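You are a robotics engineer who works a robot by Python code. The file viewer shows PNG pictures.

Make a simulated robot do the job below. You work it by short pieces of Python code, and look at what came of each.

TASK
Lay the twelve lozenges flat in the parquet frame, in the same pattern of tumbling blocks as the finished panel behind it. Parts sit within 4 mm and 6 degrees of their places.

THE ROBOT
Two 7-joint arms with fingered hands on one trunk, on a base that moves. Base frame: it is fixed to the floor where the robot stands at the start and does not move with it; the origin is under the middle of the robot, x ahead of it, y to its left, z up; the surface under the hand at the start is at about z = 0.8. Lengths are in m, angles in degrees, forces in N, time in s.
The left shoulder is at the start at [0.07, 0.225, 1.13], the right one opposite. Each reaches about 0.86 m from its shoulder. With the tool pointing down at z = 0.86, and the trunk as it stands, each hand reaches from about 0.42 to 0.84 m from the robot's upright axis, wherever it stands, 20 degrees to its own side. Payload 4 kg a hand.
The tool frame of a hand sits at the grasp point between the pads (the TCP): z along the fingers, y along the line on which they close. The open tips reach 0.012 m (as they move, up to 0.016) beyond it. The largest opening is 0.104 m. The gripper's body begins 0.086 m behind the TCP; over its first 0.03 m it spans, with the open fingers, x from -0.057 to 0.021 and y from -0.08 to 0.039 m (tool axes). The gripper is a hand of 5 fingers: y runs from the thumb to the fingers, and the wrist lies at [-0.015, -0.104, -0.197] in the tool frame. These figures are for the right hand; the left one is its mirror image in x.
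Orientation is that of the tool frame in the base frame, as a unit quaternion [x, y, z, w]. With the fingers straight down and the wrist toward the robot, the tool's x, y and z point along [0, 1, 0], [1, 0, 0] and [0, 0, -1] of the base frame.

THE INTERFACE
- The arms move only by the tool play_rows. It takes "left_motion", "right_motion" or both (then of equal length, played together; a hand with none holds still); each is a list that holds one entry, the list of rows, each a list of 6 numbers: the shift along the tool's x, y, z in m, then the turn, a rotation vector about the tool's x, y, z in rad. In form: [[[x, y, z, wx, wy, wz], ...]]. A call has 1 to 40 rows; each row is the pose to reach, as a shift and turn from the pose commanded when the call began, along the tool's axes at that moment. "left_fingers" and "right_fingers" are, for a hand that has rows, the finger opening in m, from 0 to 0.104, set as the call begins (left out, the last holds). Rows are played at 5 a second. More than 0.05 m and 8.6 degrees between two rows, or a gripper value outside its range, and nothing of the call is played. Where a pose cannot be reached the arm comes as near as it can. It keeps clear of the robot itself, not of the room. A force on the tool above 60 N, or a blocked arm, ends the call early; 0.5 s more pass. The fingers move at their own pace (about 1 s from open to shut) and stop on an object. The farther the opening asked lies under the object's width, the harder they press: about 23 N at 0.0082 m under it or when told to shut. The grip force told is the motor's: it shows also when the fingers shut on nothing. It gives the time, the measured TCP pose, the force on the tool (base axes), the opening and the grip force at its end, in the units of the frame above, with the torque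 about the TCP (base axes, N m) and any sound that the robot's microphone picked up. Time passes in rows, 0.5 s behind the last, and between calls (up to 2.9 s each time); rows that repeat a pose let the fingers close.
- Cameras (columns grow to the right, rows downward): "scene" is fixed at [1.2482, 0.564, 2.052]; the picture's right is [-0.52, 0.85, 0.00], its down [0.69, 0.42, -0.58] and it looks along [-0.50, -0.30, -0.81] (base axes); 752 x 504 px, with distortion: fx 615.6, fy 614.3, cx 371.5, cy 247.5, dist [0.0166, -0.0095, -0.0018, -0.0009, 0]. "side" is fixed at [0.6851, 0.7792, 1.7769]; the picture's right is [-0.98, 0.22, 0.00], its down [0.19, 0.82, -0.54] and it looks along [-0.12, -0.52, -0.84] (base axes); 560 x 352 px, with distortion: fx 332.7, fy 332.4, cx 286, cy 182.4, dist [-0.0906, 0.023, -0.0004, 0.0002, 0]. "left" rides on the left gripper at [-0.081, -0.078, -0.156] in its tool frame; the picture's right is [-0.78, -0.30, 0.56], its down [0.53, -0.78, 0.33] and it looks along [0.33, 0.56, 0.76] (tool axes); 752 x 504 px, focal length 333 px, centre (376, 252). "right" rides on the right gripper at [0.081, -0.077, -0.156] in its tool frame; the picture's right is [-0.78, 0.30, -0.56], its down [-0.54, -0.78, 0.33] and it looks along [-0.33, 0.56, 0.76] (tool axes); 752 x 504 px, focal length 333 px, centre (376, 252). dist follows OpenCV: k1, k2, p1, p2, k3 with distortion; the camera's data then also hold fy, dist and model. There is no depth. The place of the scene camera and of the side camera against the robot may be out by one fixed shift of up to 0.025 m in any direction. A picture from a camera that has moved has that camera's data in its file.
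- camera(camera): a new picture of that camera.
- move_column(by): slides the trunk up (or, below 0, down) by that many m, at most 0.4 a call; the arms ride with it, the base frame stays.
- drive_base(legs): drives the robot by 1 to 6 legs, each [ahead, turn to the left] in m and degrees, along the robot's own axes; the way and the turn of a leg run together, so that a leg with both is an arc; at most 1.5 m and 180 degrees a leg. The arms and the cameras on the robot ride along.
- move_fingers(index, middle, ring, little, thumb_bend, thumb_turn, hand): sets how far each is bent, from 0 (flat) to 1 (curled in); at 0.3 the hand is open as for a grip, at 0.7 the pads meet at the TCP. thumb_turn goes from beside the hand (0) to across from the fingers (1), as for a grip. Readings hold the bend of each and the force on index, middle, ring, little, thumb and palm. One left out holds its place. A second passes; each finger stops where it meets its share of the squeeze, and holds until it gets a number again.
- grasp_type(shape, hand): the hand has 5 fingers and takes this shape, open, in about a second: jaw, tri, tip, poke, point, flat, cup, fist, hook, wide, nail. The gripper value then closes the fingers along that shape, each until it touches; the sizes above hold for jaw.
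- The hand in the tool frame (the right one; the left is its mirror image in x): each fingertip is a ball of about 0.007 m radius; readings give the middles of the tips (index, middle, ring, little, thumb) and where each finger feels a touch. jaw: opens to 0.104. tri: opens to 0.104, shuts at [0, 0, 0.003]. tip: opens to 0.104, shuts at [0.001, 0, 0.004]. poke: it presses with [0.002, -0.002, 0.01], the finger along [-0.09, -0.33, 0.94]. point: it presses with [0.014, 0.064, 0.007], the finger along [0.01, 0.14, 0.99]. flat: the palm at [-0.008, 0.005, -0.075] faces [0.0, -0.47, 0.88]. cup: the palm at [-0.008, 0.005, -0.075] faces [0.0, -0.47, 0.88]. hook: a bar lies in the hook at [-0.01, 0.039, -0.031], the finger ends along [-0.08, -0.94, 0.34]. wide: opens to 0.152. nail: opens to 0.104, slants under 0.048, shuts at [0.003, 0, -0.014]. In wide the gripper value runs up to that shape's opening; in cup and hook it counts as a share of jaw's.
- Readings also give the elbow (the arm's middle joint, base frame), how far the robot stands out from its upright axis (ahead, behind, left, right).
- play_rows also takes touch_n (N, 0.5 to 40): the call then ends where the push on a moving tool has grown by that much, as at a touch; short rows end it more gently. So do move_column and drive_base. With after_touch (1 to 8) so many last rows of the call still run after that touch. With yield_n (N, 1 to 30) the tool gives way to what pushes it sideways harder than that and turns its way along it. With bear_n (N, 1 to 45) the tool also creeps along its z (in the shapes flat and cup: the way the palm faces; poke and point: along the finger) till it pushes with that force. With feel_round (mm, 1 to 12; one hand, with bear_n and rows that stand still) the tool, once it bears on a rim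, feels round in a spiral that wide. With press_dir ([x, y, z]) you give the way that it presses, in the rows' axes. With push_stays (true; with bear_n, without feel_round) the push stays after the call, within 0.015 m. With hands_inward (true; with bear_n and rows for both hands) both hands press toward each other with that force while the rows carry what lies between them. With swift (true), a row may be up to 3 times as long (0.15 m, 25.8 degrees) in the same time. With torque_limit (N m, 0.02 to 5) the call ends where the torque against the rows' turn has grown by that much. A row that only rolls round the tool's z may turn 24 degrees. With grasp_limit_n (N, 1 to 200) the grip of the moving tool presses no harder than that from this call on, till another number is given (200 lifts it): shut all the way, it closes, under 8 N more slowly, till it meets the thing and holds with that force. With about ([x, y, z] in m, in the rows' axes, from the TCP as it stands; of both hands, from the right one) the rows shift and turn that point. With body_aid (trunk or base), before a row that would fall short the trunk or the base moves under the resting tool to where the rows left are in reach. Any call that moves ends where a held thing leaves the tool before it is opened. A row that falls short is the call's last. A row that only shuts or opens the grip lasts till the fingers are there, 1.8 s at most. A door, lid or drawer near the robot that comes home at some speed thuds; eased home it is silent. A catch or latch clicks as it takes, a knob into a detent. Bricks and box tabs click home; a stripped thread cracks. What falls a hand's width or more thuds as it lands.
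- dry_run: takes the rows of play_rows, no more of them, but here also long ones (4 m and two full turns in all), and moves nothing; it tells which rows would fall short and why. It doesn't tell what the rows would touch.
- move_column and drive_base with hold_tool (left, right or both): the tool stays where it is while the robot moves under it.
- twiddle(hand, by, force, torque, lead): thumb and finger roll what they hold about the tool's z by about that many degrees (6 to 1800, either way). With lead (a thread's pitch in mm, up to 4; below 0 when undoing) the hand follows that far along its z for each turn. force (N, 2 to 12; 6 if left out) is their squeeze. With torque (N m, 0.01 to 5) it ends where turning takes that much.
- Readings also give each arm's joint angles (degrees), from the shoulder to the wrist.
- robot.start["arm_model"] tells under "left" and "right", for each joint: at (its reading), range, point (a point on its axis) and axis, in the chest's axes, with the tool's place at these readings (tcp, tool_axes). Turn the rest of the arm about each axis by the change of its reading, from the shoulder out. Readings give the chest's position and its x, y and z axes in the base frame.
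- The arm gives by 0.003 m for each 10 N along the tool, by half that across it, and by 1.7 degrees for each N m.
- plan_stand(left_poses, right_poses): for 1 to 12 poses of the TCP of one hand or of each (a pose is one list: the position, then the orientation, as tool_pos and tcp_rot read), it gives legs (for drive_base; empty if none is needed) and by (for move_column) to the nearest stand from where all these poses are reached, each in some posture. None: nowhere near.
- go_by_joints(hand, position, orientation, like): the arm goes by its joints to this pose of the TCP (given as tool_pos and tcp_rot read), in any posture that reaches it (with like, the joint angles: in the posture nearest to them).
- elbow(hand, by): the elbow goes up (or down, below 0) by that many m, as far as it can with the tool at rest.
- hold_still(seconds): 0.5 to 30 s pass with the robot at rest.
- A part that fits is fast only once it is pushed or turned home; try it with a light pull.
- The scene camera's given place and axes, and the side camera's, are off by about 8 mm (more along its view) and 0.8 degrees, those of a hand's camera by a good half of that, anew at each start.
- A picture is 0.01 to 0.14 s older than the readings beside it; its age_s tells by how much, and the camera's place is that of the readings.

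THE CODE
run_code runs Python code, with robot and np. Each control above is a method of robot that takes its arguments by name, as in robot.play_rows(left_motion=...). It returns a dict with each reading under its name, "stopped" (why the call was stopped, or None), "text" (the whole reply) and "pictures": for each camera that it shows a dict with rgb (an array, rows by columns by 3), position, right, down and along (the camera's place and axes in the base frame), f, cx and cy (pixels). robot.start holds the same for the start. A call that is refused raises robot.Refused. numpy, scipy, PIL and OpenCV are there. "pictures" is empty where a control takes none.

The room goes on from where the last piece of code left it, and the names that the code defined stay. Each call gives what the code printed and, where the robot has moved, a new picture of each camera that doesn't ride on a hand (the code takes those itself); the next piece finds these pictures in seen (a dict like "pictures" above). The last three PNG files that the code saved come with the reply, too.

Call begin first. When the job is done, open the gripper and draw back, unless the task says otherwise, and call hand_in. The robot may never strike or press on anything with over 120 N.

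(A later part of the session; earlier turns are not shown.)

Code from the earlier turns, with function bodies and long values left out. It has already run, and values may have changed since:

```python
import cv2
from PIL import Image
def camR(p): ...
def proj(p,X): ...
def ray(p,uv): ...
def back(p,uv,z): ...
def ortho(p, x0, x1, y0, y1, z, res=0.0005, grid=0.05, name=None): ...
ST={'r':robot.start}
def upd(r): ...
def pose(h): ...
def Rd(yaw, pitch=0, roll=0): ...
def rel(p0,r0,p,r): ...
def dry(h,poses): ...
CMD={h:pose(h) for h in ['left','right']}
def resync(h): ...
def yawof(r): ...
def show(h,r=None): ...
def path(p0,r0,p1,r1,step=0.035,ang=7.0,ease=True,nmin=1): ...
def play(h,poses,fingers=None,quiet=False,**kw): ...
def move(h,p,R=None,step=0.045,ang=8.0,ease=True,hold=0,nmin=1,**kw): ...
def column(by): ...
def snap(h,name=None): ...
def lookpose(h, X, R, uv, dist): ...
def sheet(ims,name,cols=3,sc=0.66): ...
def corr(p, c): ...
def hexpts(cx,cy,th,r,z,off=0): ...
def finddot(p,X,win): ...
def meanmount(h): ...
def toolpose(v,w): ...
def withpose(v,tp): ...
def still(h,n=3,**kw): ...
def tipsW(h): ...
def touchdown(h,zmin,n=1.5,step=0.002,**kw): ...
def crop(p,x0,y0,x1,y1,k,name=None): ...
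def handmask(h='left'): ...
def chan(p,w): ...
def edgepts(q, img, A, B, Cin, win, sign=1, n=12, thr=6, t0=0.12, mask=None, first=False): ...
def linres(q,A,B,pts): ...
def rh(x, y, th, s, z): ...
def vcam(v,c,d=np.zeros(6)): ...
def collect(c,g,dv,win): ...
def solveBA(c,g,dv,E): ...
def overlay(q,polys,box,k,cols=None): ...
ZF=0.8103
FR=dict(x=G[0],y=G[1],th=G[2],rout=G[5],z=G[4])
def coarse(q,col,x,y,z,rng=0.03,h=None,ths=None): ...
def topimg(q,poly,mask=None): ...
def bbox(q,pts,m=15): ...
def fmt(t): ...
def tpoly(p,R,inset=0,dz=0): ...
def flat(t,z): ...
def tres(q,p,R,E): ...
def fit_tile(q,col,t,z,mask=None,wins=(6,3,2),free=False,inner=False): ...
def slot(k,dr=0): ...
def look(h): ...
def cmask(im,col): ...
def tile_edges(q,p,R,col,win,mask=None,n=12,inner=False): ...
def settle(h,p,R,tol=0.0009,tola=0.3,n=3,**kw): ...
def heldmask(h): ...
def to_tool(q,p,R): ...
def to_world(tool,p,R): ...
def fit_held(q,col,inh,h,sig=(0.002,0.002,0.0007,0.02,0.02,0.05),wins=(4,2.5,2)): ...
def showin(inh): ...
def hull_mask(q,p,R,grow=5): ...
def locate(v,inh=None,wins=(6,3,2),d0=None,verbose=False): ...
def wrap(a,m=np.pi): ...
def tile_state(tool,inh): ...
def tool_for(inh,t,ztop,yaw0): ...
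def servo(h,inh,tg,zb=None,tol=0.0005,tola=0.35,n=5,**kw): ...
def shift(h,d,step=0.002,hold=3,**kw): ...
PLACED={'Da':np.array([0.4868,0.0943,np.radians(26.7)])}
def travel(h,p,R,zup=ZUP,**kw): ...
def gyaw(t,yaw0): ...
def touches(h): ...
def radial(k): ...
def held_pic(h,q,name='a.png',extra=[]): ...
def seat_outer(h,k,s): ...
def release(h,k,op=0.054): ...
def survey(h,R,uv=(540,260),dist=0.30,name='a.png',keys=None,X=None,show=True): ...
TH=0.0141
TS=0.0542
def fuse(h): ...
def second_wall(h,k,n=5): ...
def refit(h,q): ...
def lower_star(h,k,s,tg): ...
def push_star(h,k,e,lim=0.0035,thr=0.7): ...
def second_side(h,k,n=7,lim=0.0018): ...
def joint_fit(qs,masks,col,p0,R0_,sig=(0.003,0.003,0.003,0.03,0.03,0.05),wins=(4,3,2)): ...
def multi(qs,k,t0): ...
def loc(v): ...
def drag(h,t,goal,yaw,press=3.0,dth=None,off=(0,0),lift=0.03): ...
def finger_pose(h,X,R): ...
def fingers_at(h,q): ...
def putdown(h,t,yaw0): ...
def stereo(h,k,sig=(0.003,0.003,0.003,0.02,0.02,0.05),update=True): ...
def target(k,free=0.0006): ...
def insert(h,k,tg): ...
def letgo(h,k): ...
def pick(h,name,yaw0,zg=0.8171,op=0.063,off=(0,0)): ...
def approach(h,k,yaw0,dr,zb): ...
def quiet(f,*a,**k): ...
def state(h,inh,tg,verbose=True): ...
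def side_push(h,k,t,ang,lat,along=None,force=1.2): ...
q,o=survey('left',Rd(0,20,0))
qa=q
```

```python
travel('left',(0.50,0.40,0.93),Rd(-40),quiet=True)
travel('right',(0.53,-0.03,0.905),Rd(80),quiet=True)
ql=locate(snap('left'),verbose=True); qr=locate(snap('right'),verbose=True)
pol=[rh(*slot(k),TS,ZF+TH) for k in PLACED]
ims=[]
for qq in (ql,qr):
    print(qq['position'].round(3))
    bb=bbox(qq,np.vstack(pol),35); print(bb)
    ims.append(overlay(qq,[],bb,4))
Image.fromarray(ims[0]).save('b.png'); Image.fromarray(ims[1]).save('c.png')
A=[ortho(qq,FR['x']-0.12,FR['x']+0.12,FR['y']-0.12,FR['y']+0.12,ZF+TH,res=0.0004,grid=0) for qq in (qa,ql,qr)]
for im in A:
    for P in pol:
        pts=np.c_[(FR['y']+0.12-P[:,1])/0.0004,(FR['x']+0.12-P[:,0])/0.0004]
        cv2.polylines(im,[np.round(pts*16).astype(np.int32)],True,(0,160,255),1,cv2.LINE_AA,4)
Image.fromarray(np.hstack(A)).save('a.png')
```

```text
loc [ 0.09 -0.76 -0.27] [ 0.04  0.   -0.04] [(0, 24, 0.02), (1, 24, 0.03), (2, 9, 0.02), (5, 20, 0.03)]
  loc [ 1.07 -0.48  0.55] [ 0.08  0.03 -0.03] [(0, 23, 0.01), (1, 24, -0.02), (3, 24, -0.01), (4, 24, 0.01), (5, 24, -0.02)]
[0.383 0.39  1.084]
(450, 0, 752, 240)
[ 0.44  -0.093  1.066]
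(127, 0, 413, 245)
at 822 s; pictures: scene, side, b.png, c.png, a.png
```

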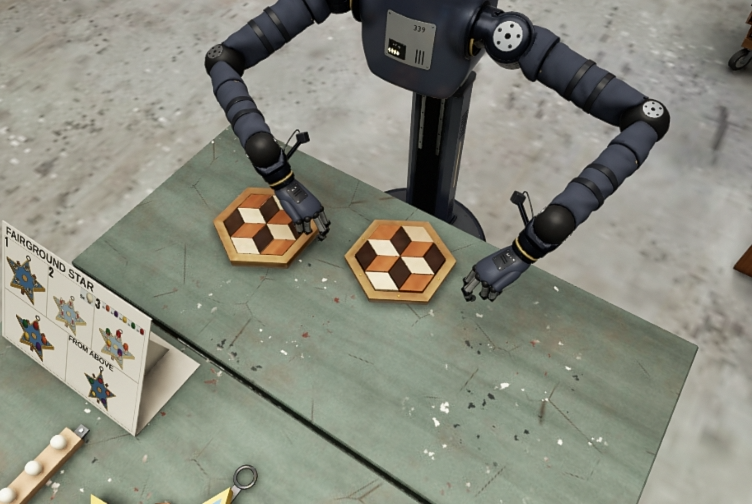

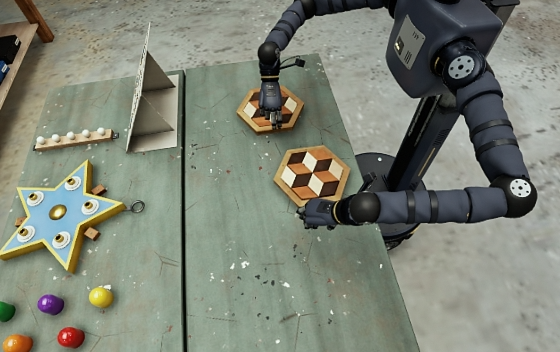

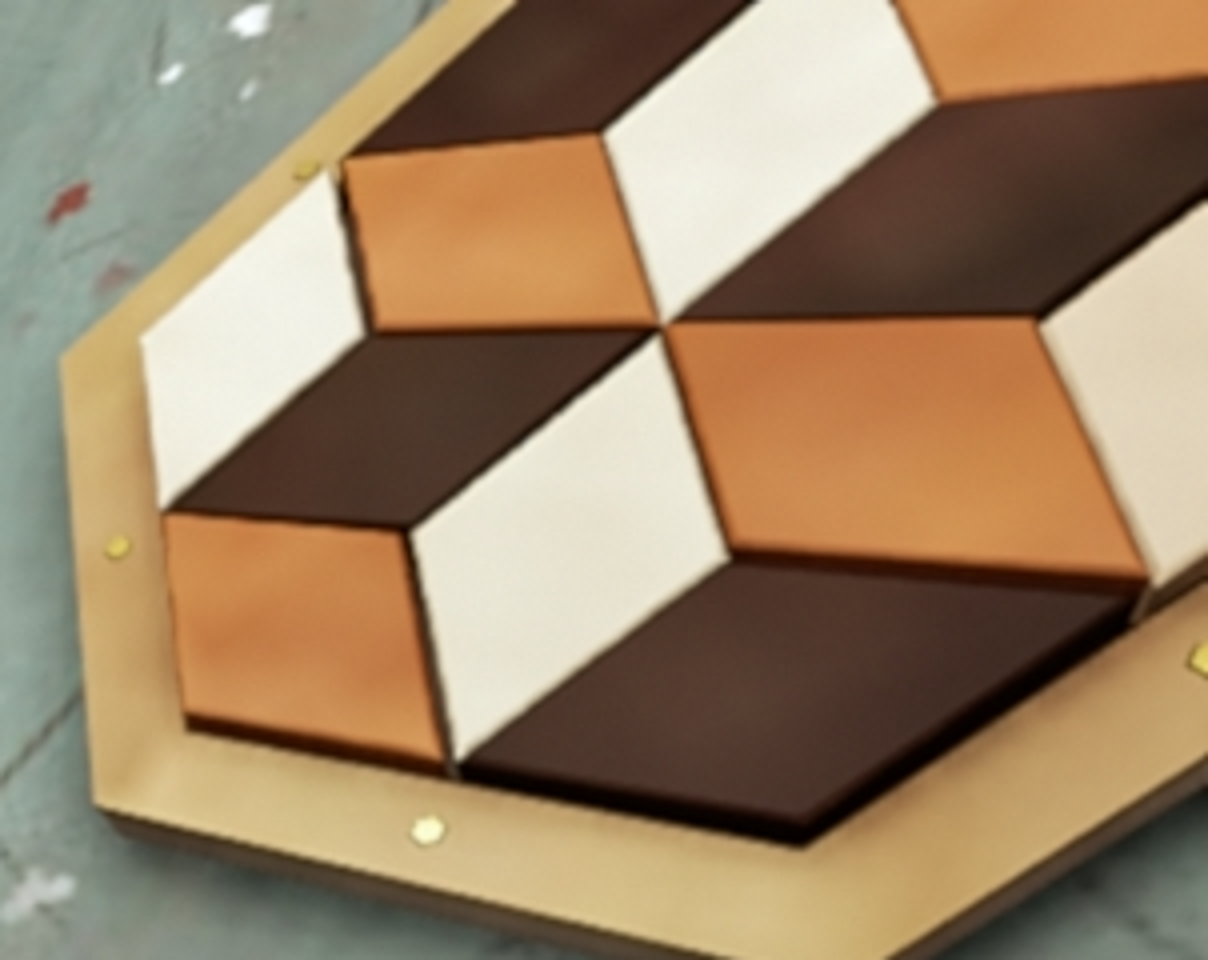

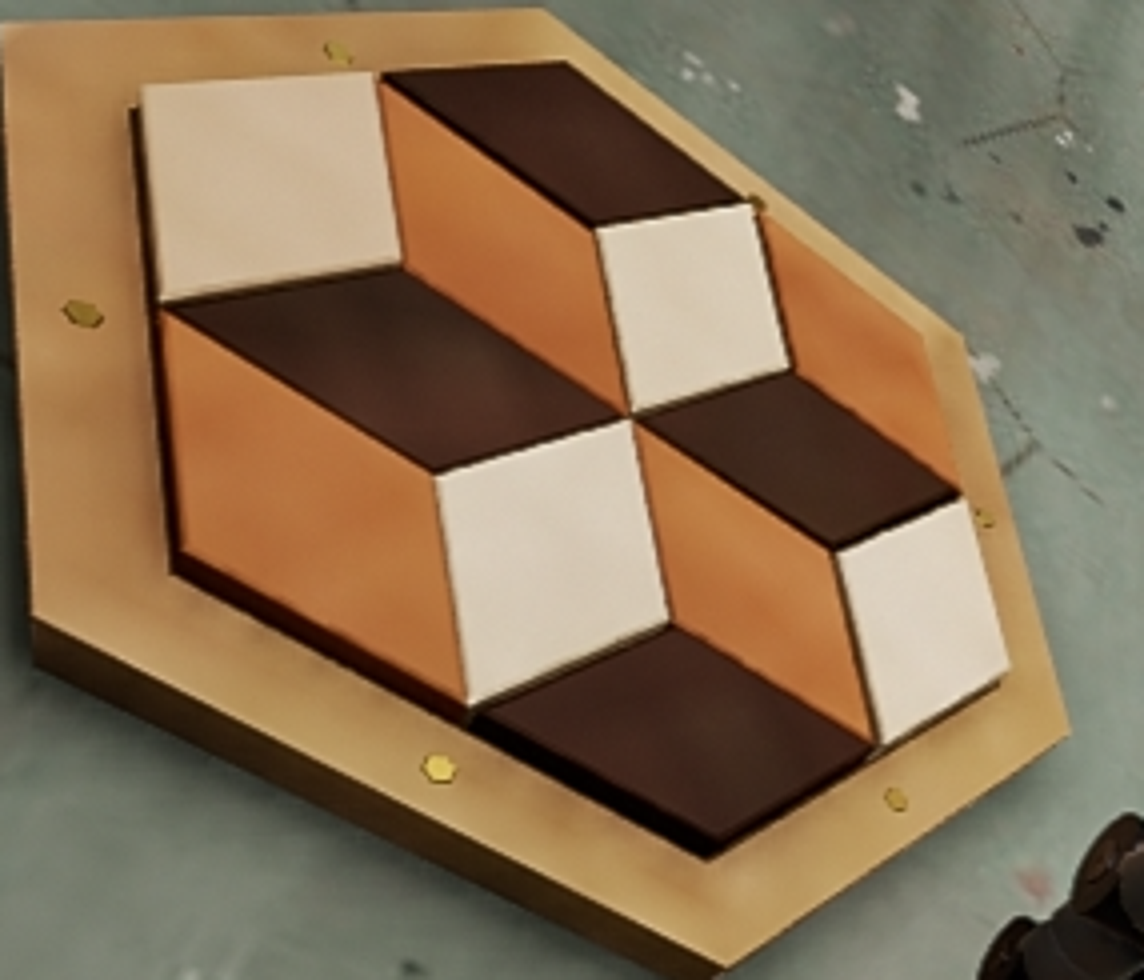

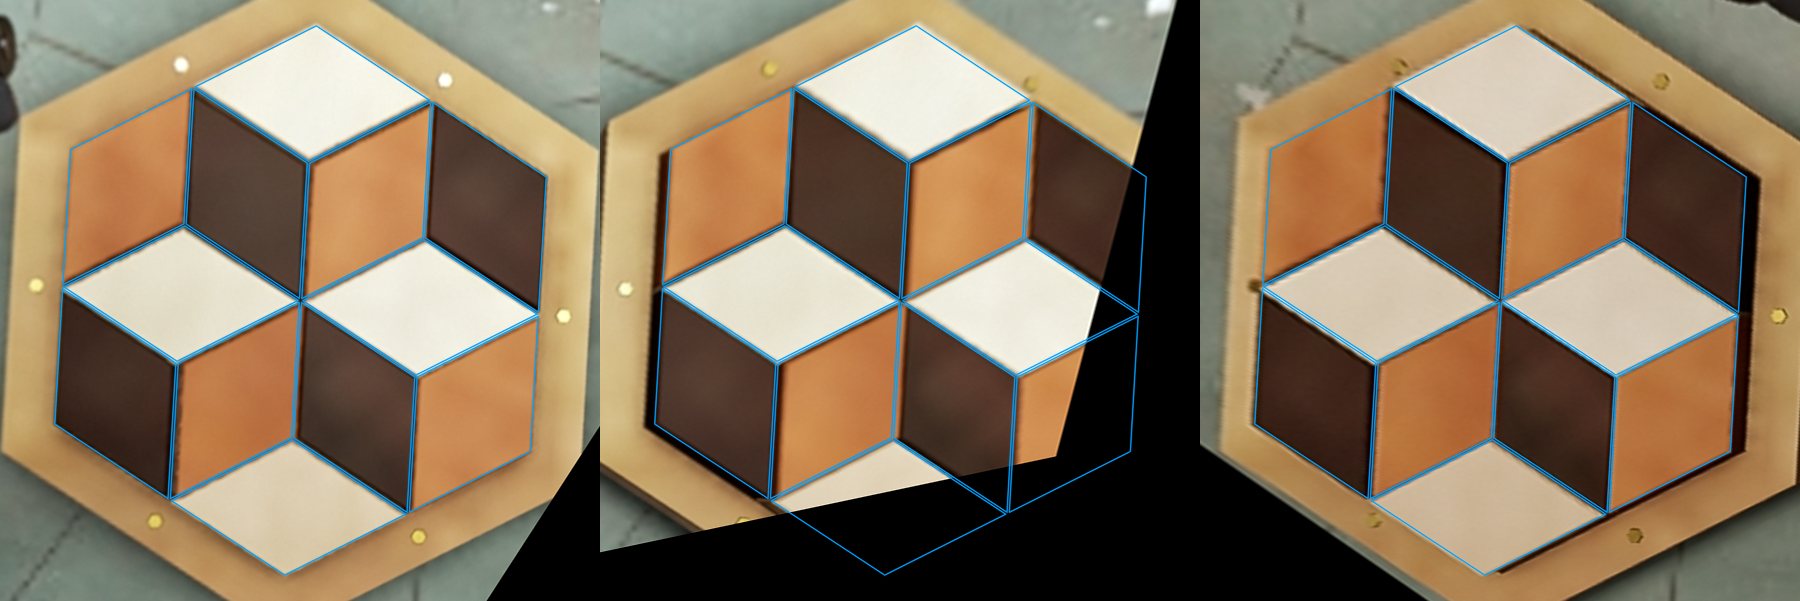

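```python
travel('right',(0.48,-0.30,1.02),Rd(30),quiet=True)
travel('left',(0.46,0.42,1.02),Rd(-20),quiet=True)
still('left',4,fingers=0.10,quiet=True); still('right',4,fingers=0.10,quiet=True)
print(pose('left')[0],pose('right')[0])
sc=snap('scene'); sd=snap('side')
s0=robot.start['pictures']['scene']['rgb']
Image.fromarray(np.vstack([s0[130:400,150:650],sc['rgb'][130:400,150:650]])).resize((1250,1350),Image.LANCZOS).save('a.png')
Image.fromarray(sc['rgb'][170:320,200:470]).resize((1350,750),Image.LANCZOS).save('b.png')
Image.fromarray(np.hstack([robot.start['pictures']['side']['rgb'],sd['rgb']])).resize((1680,528),Image.LANCZOS).save('c.png')
```

```text
[0.4607 0.4194 1.0189] [ 0.4818 -0.3003  1.0211]
at 830 s; pictures: scene, side, a.png, b.png, c.png
```

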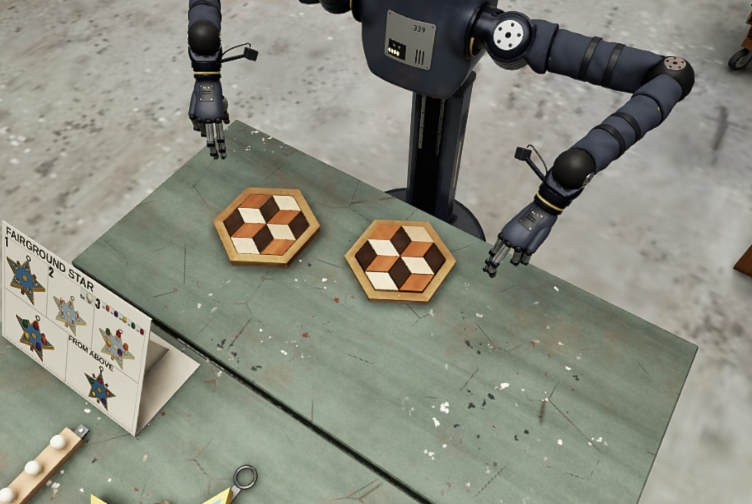

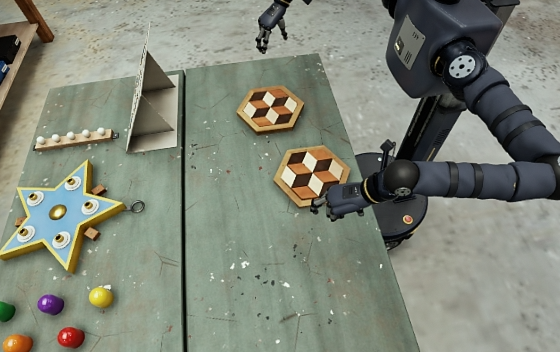

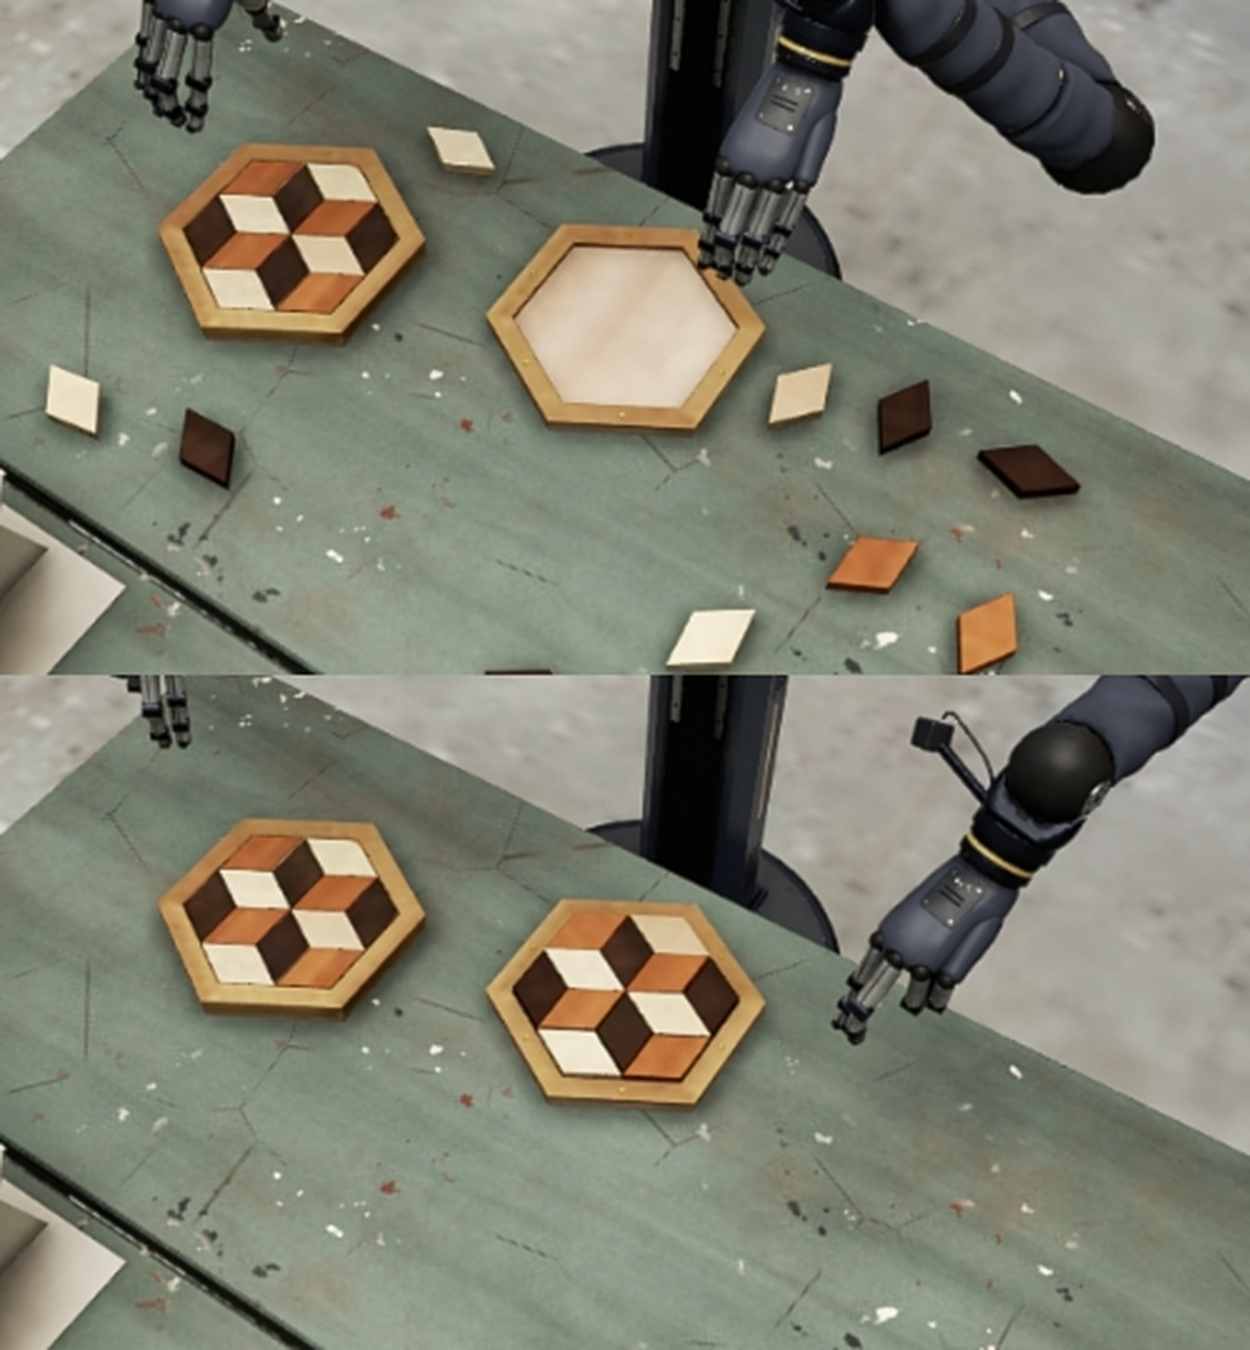

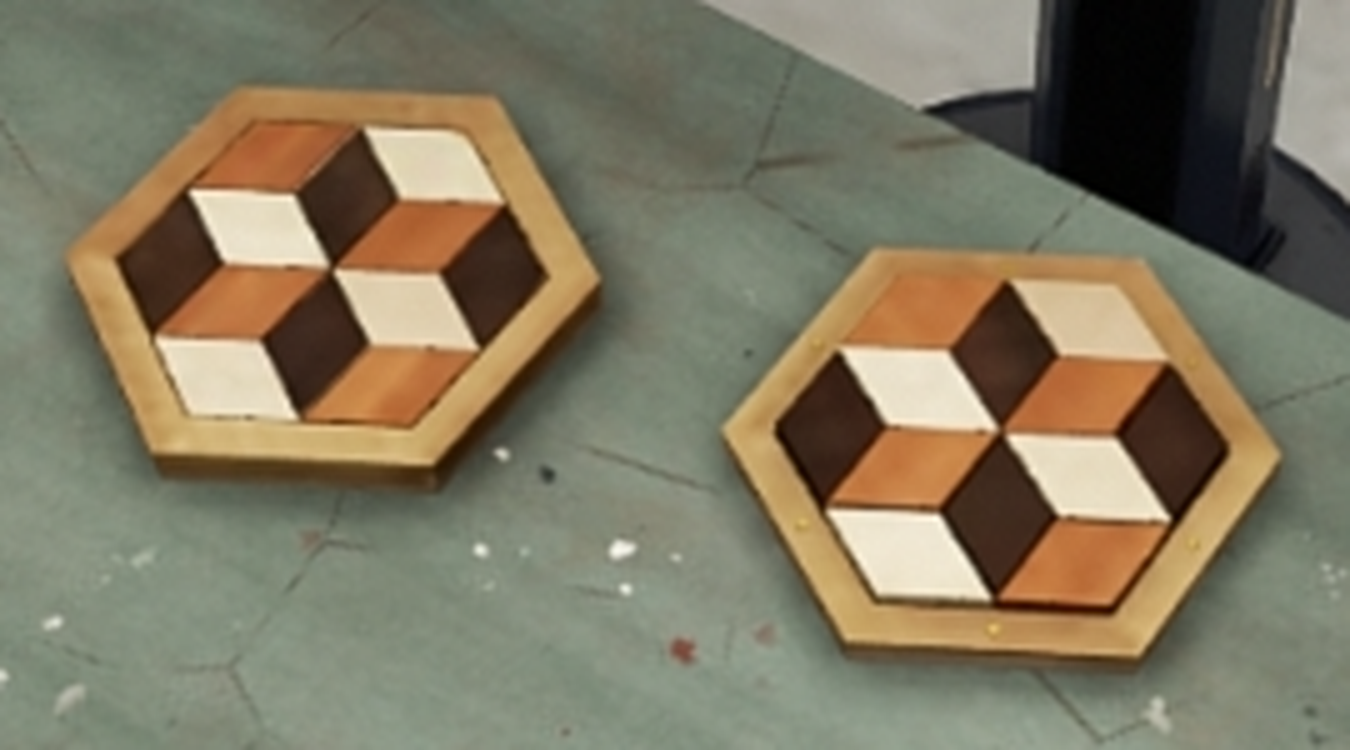

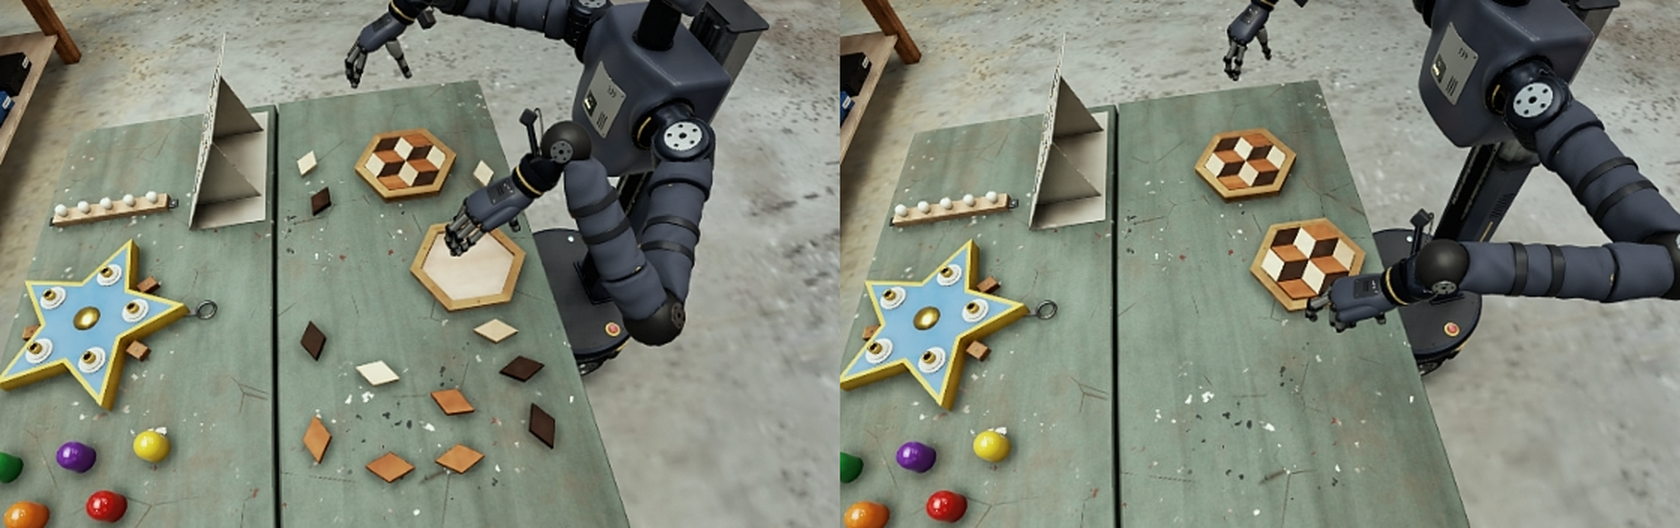

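Request:
hand_in()

```text
Handed in.
```

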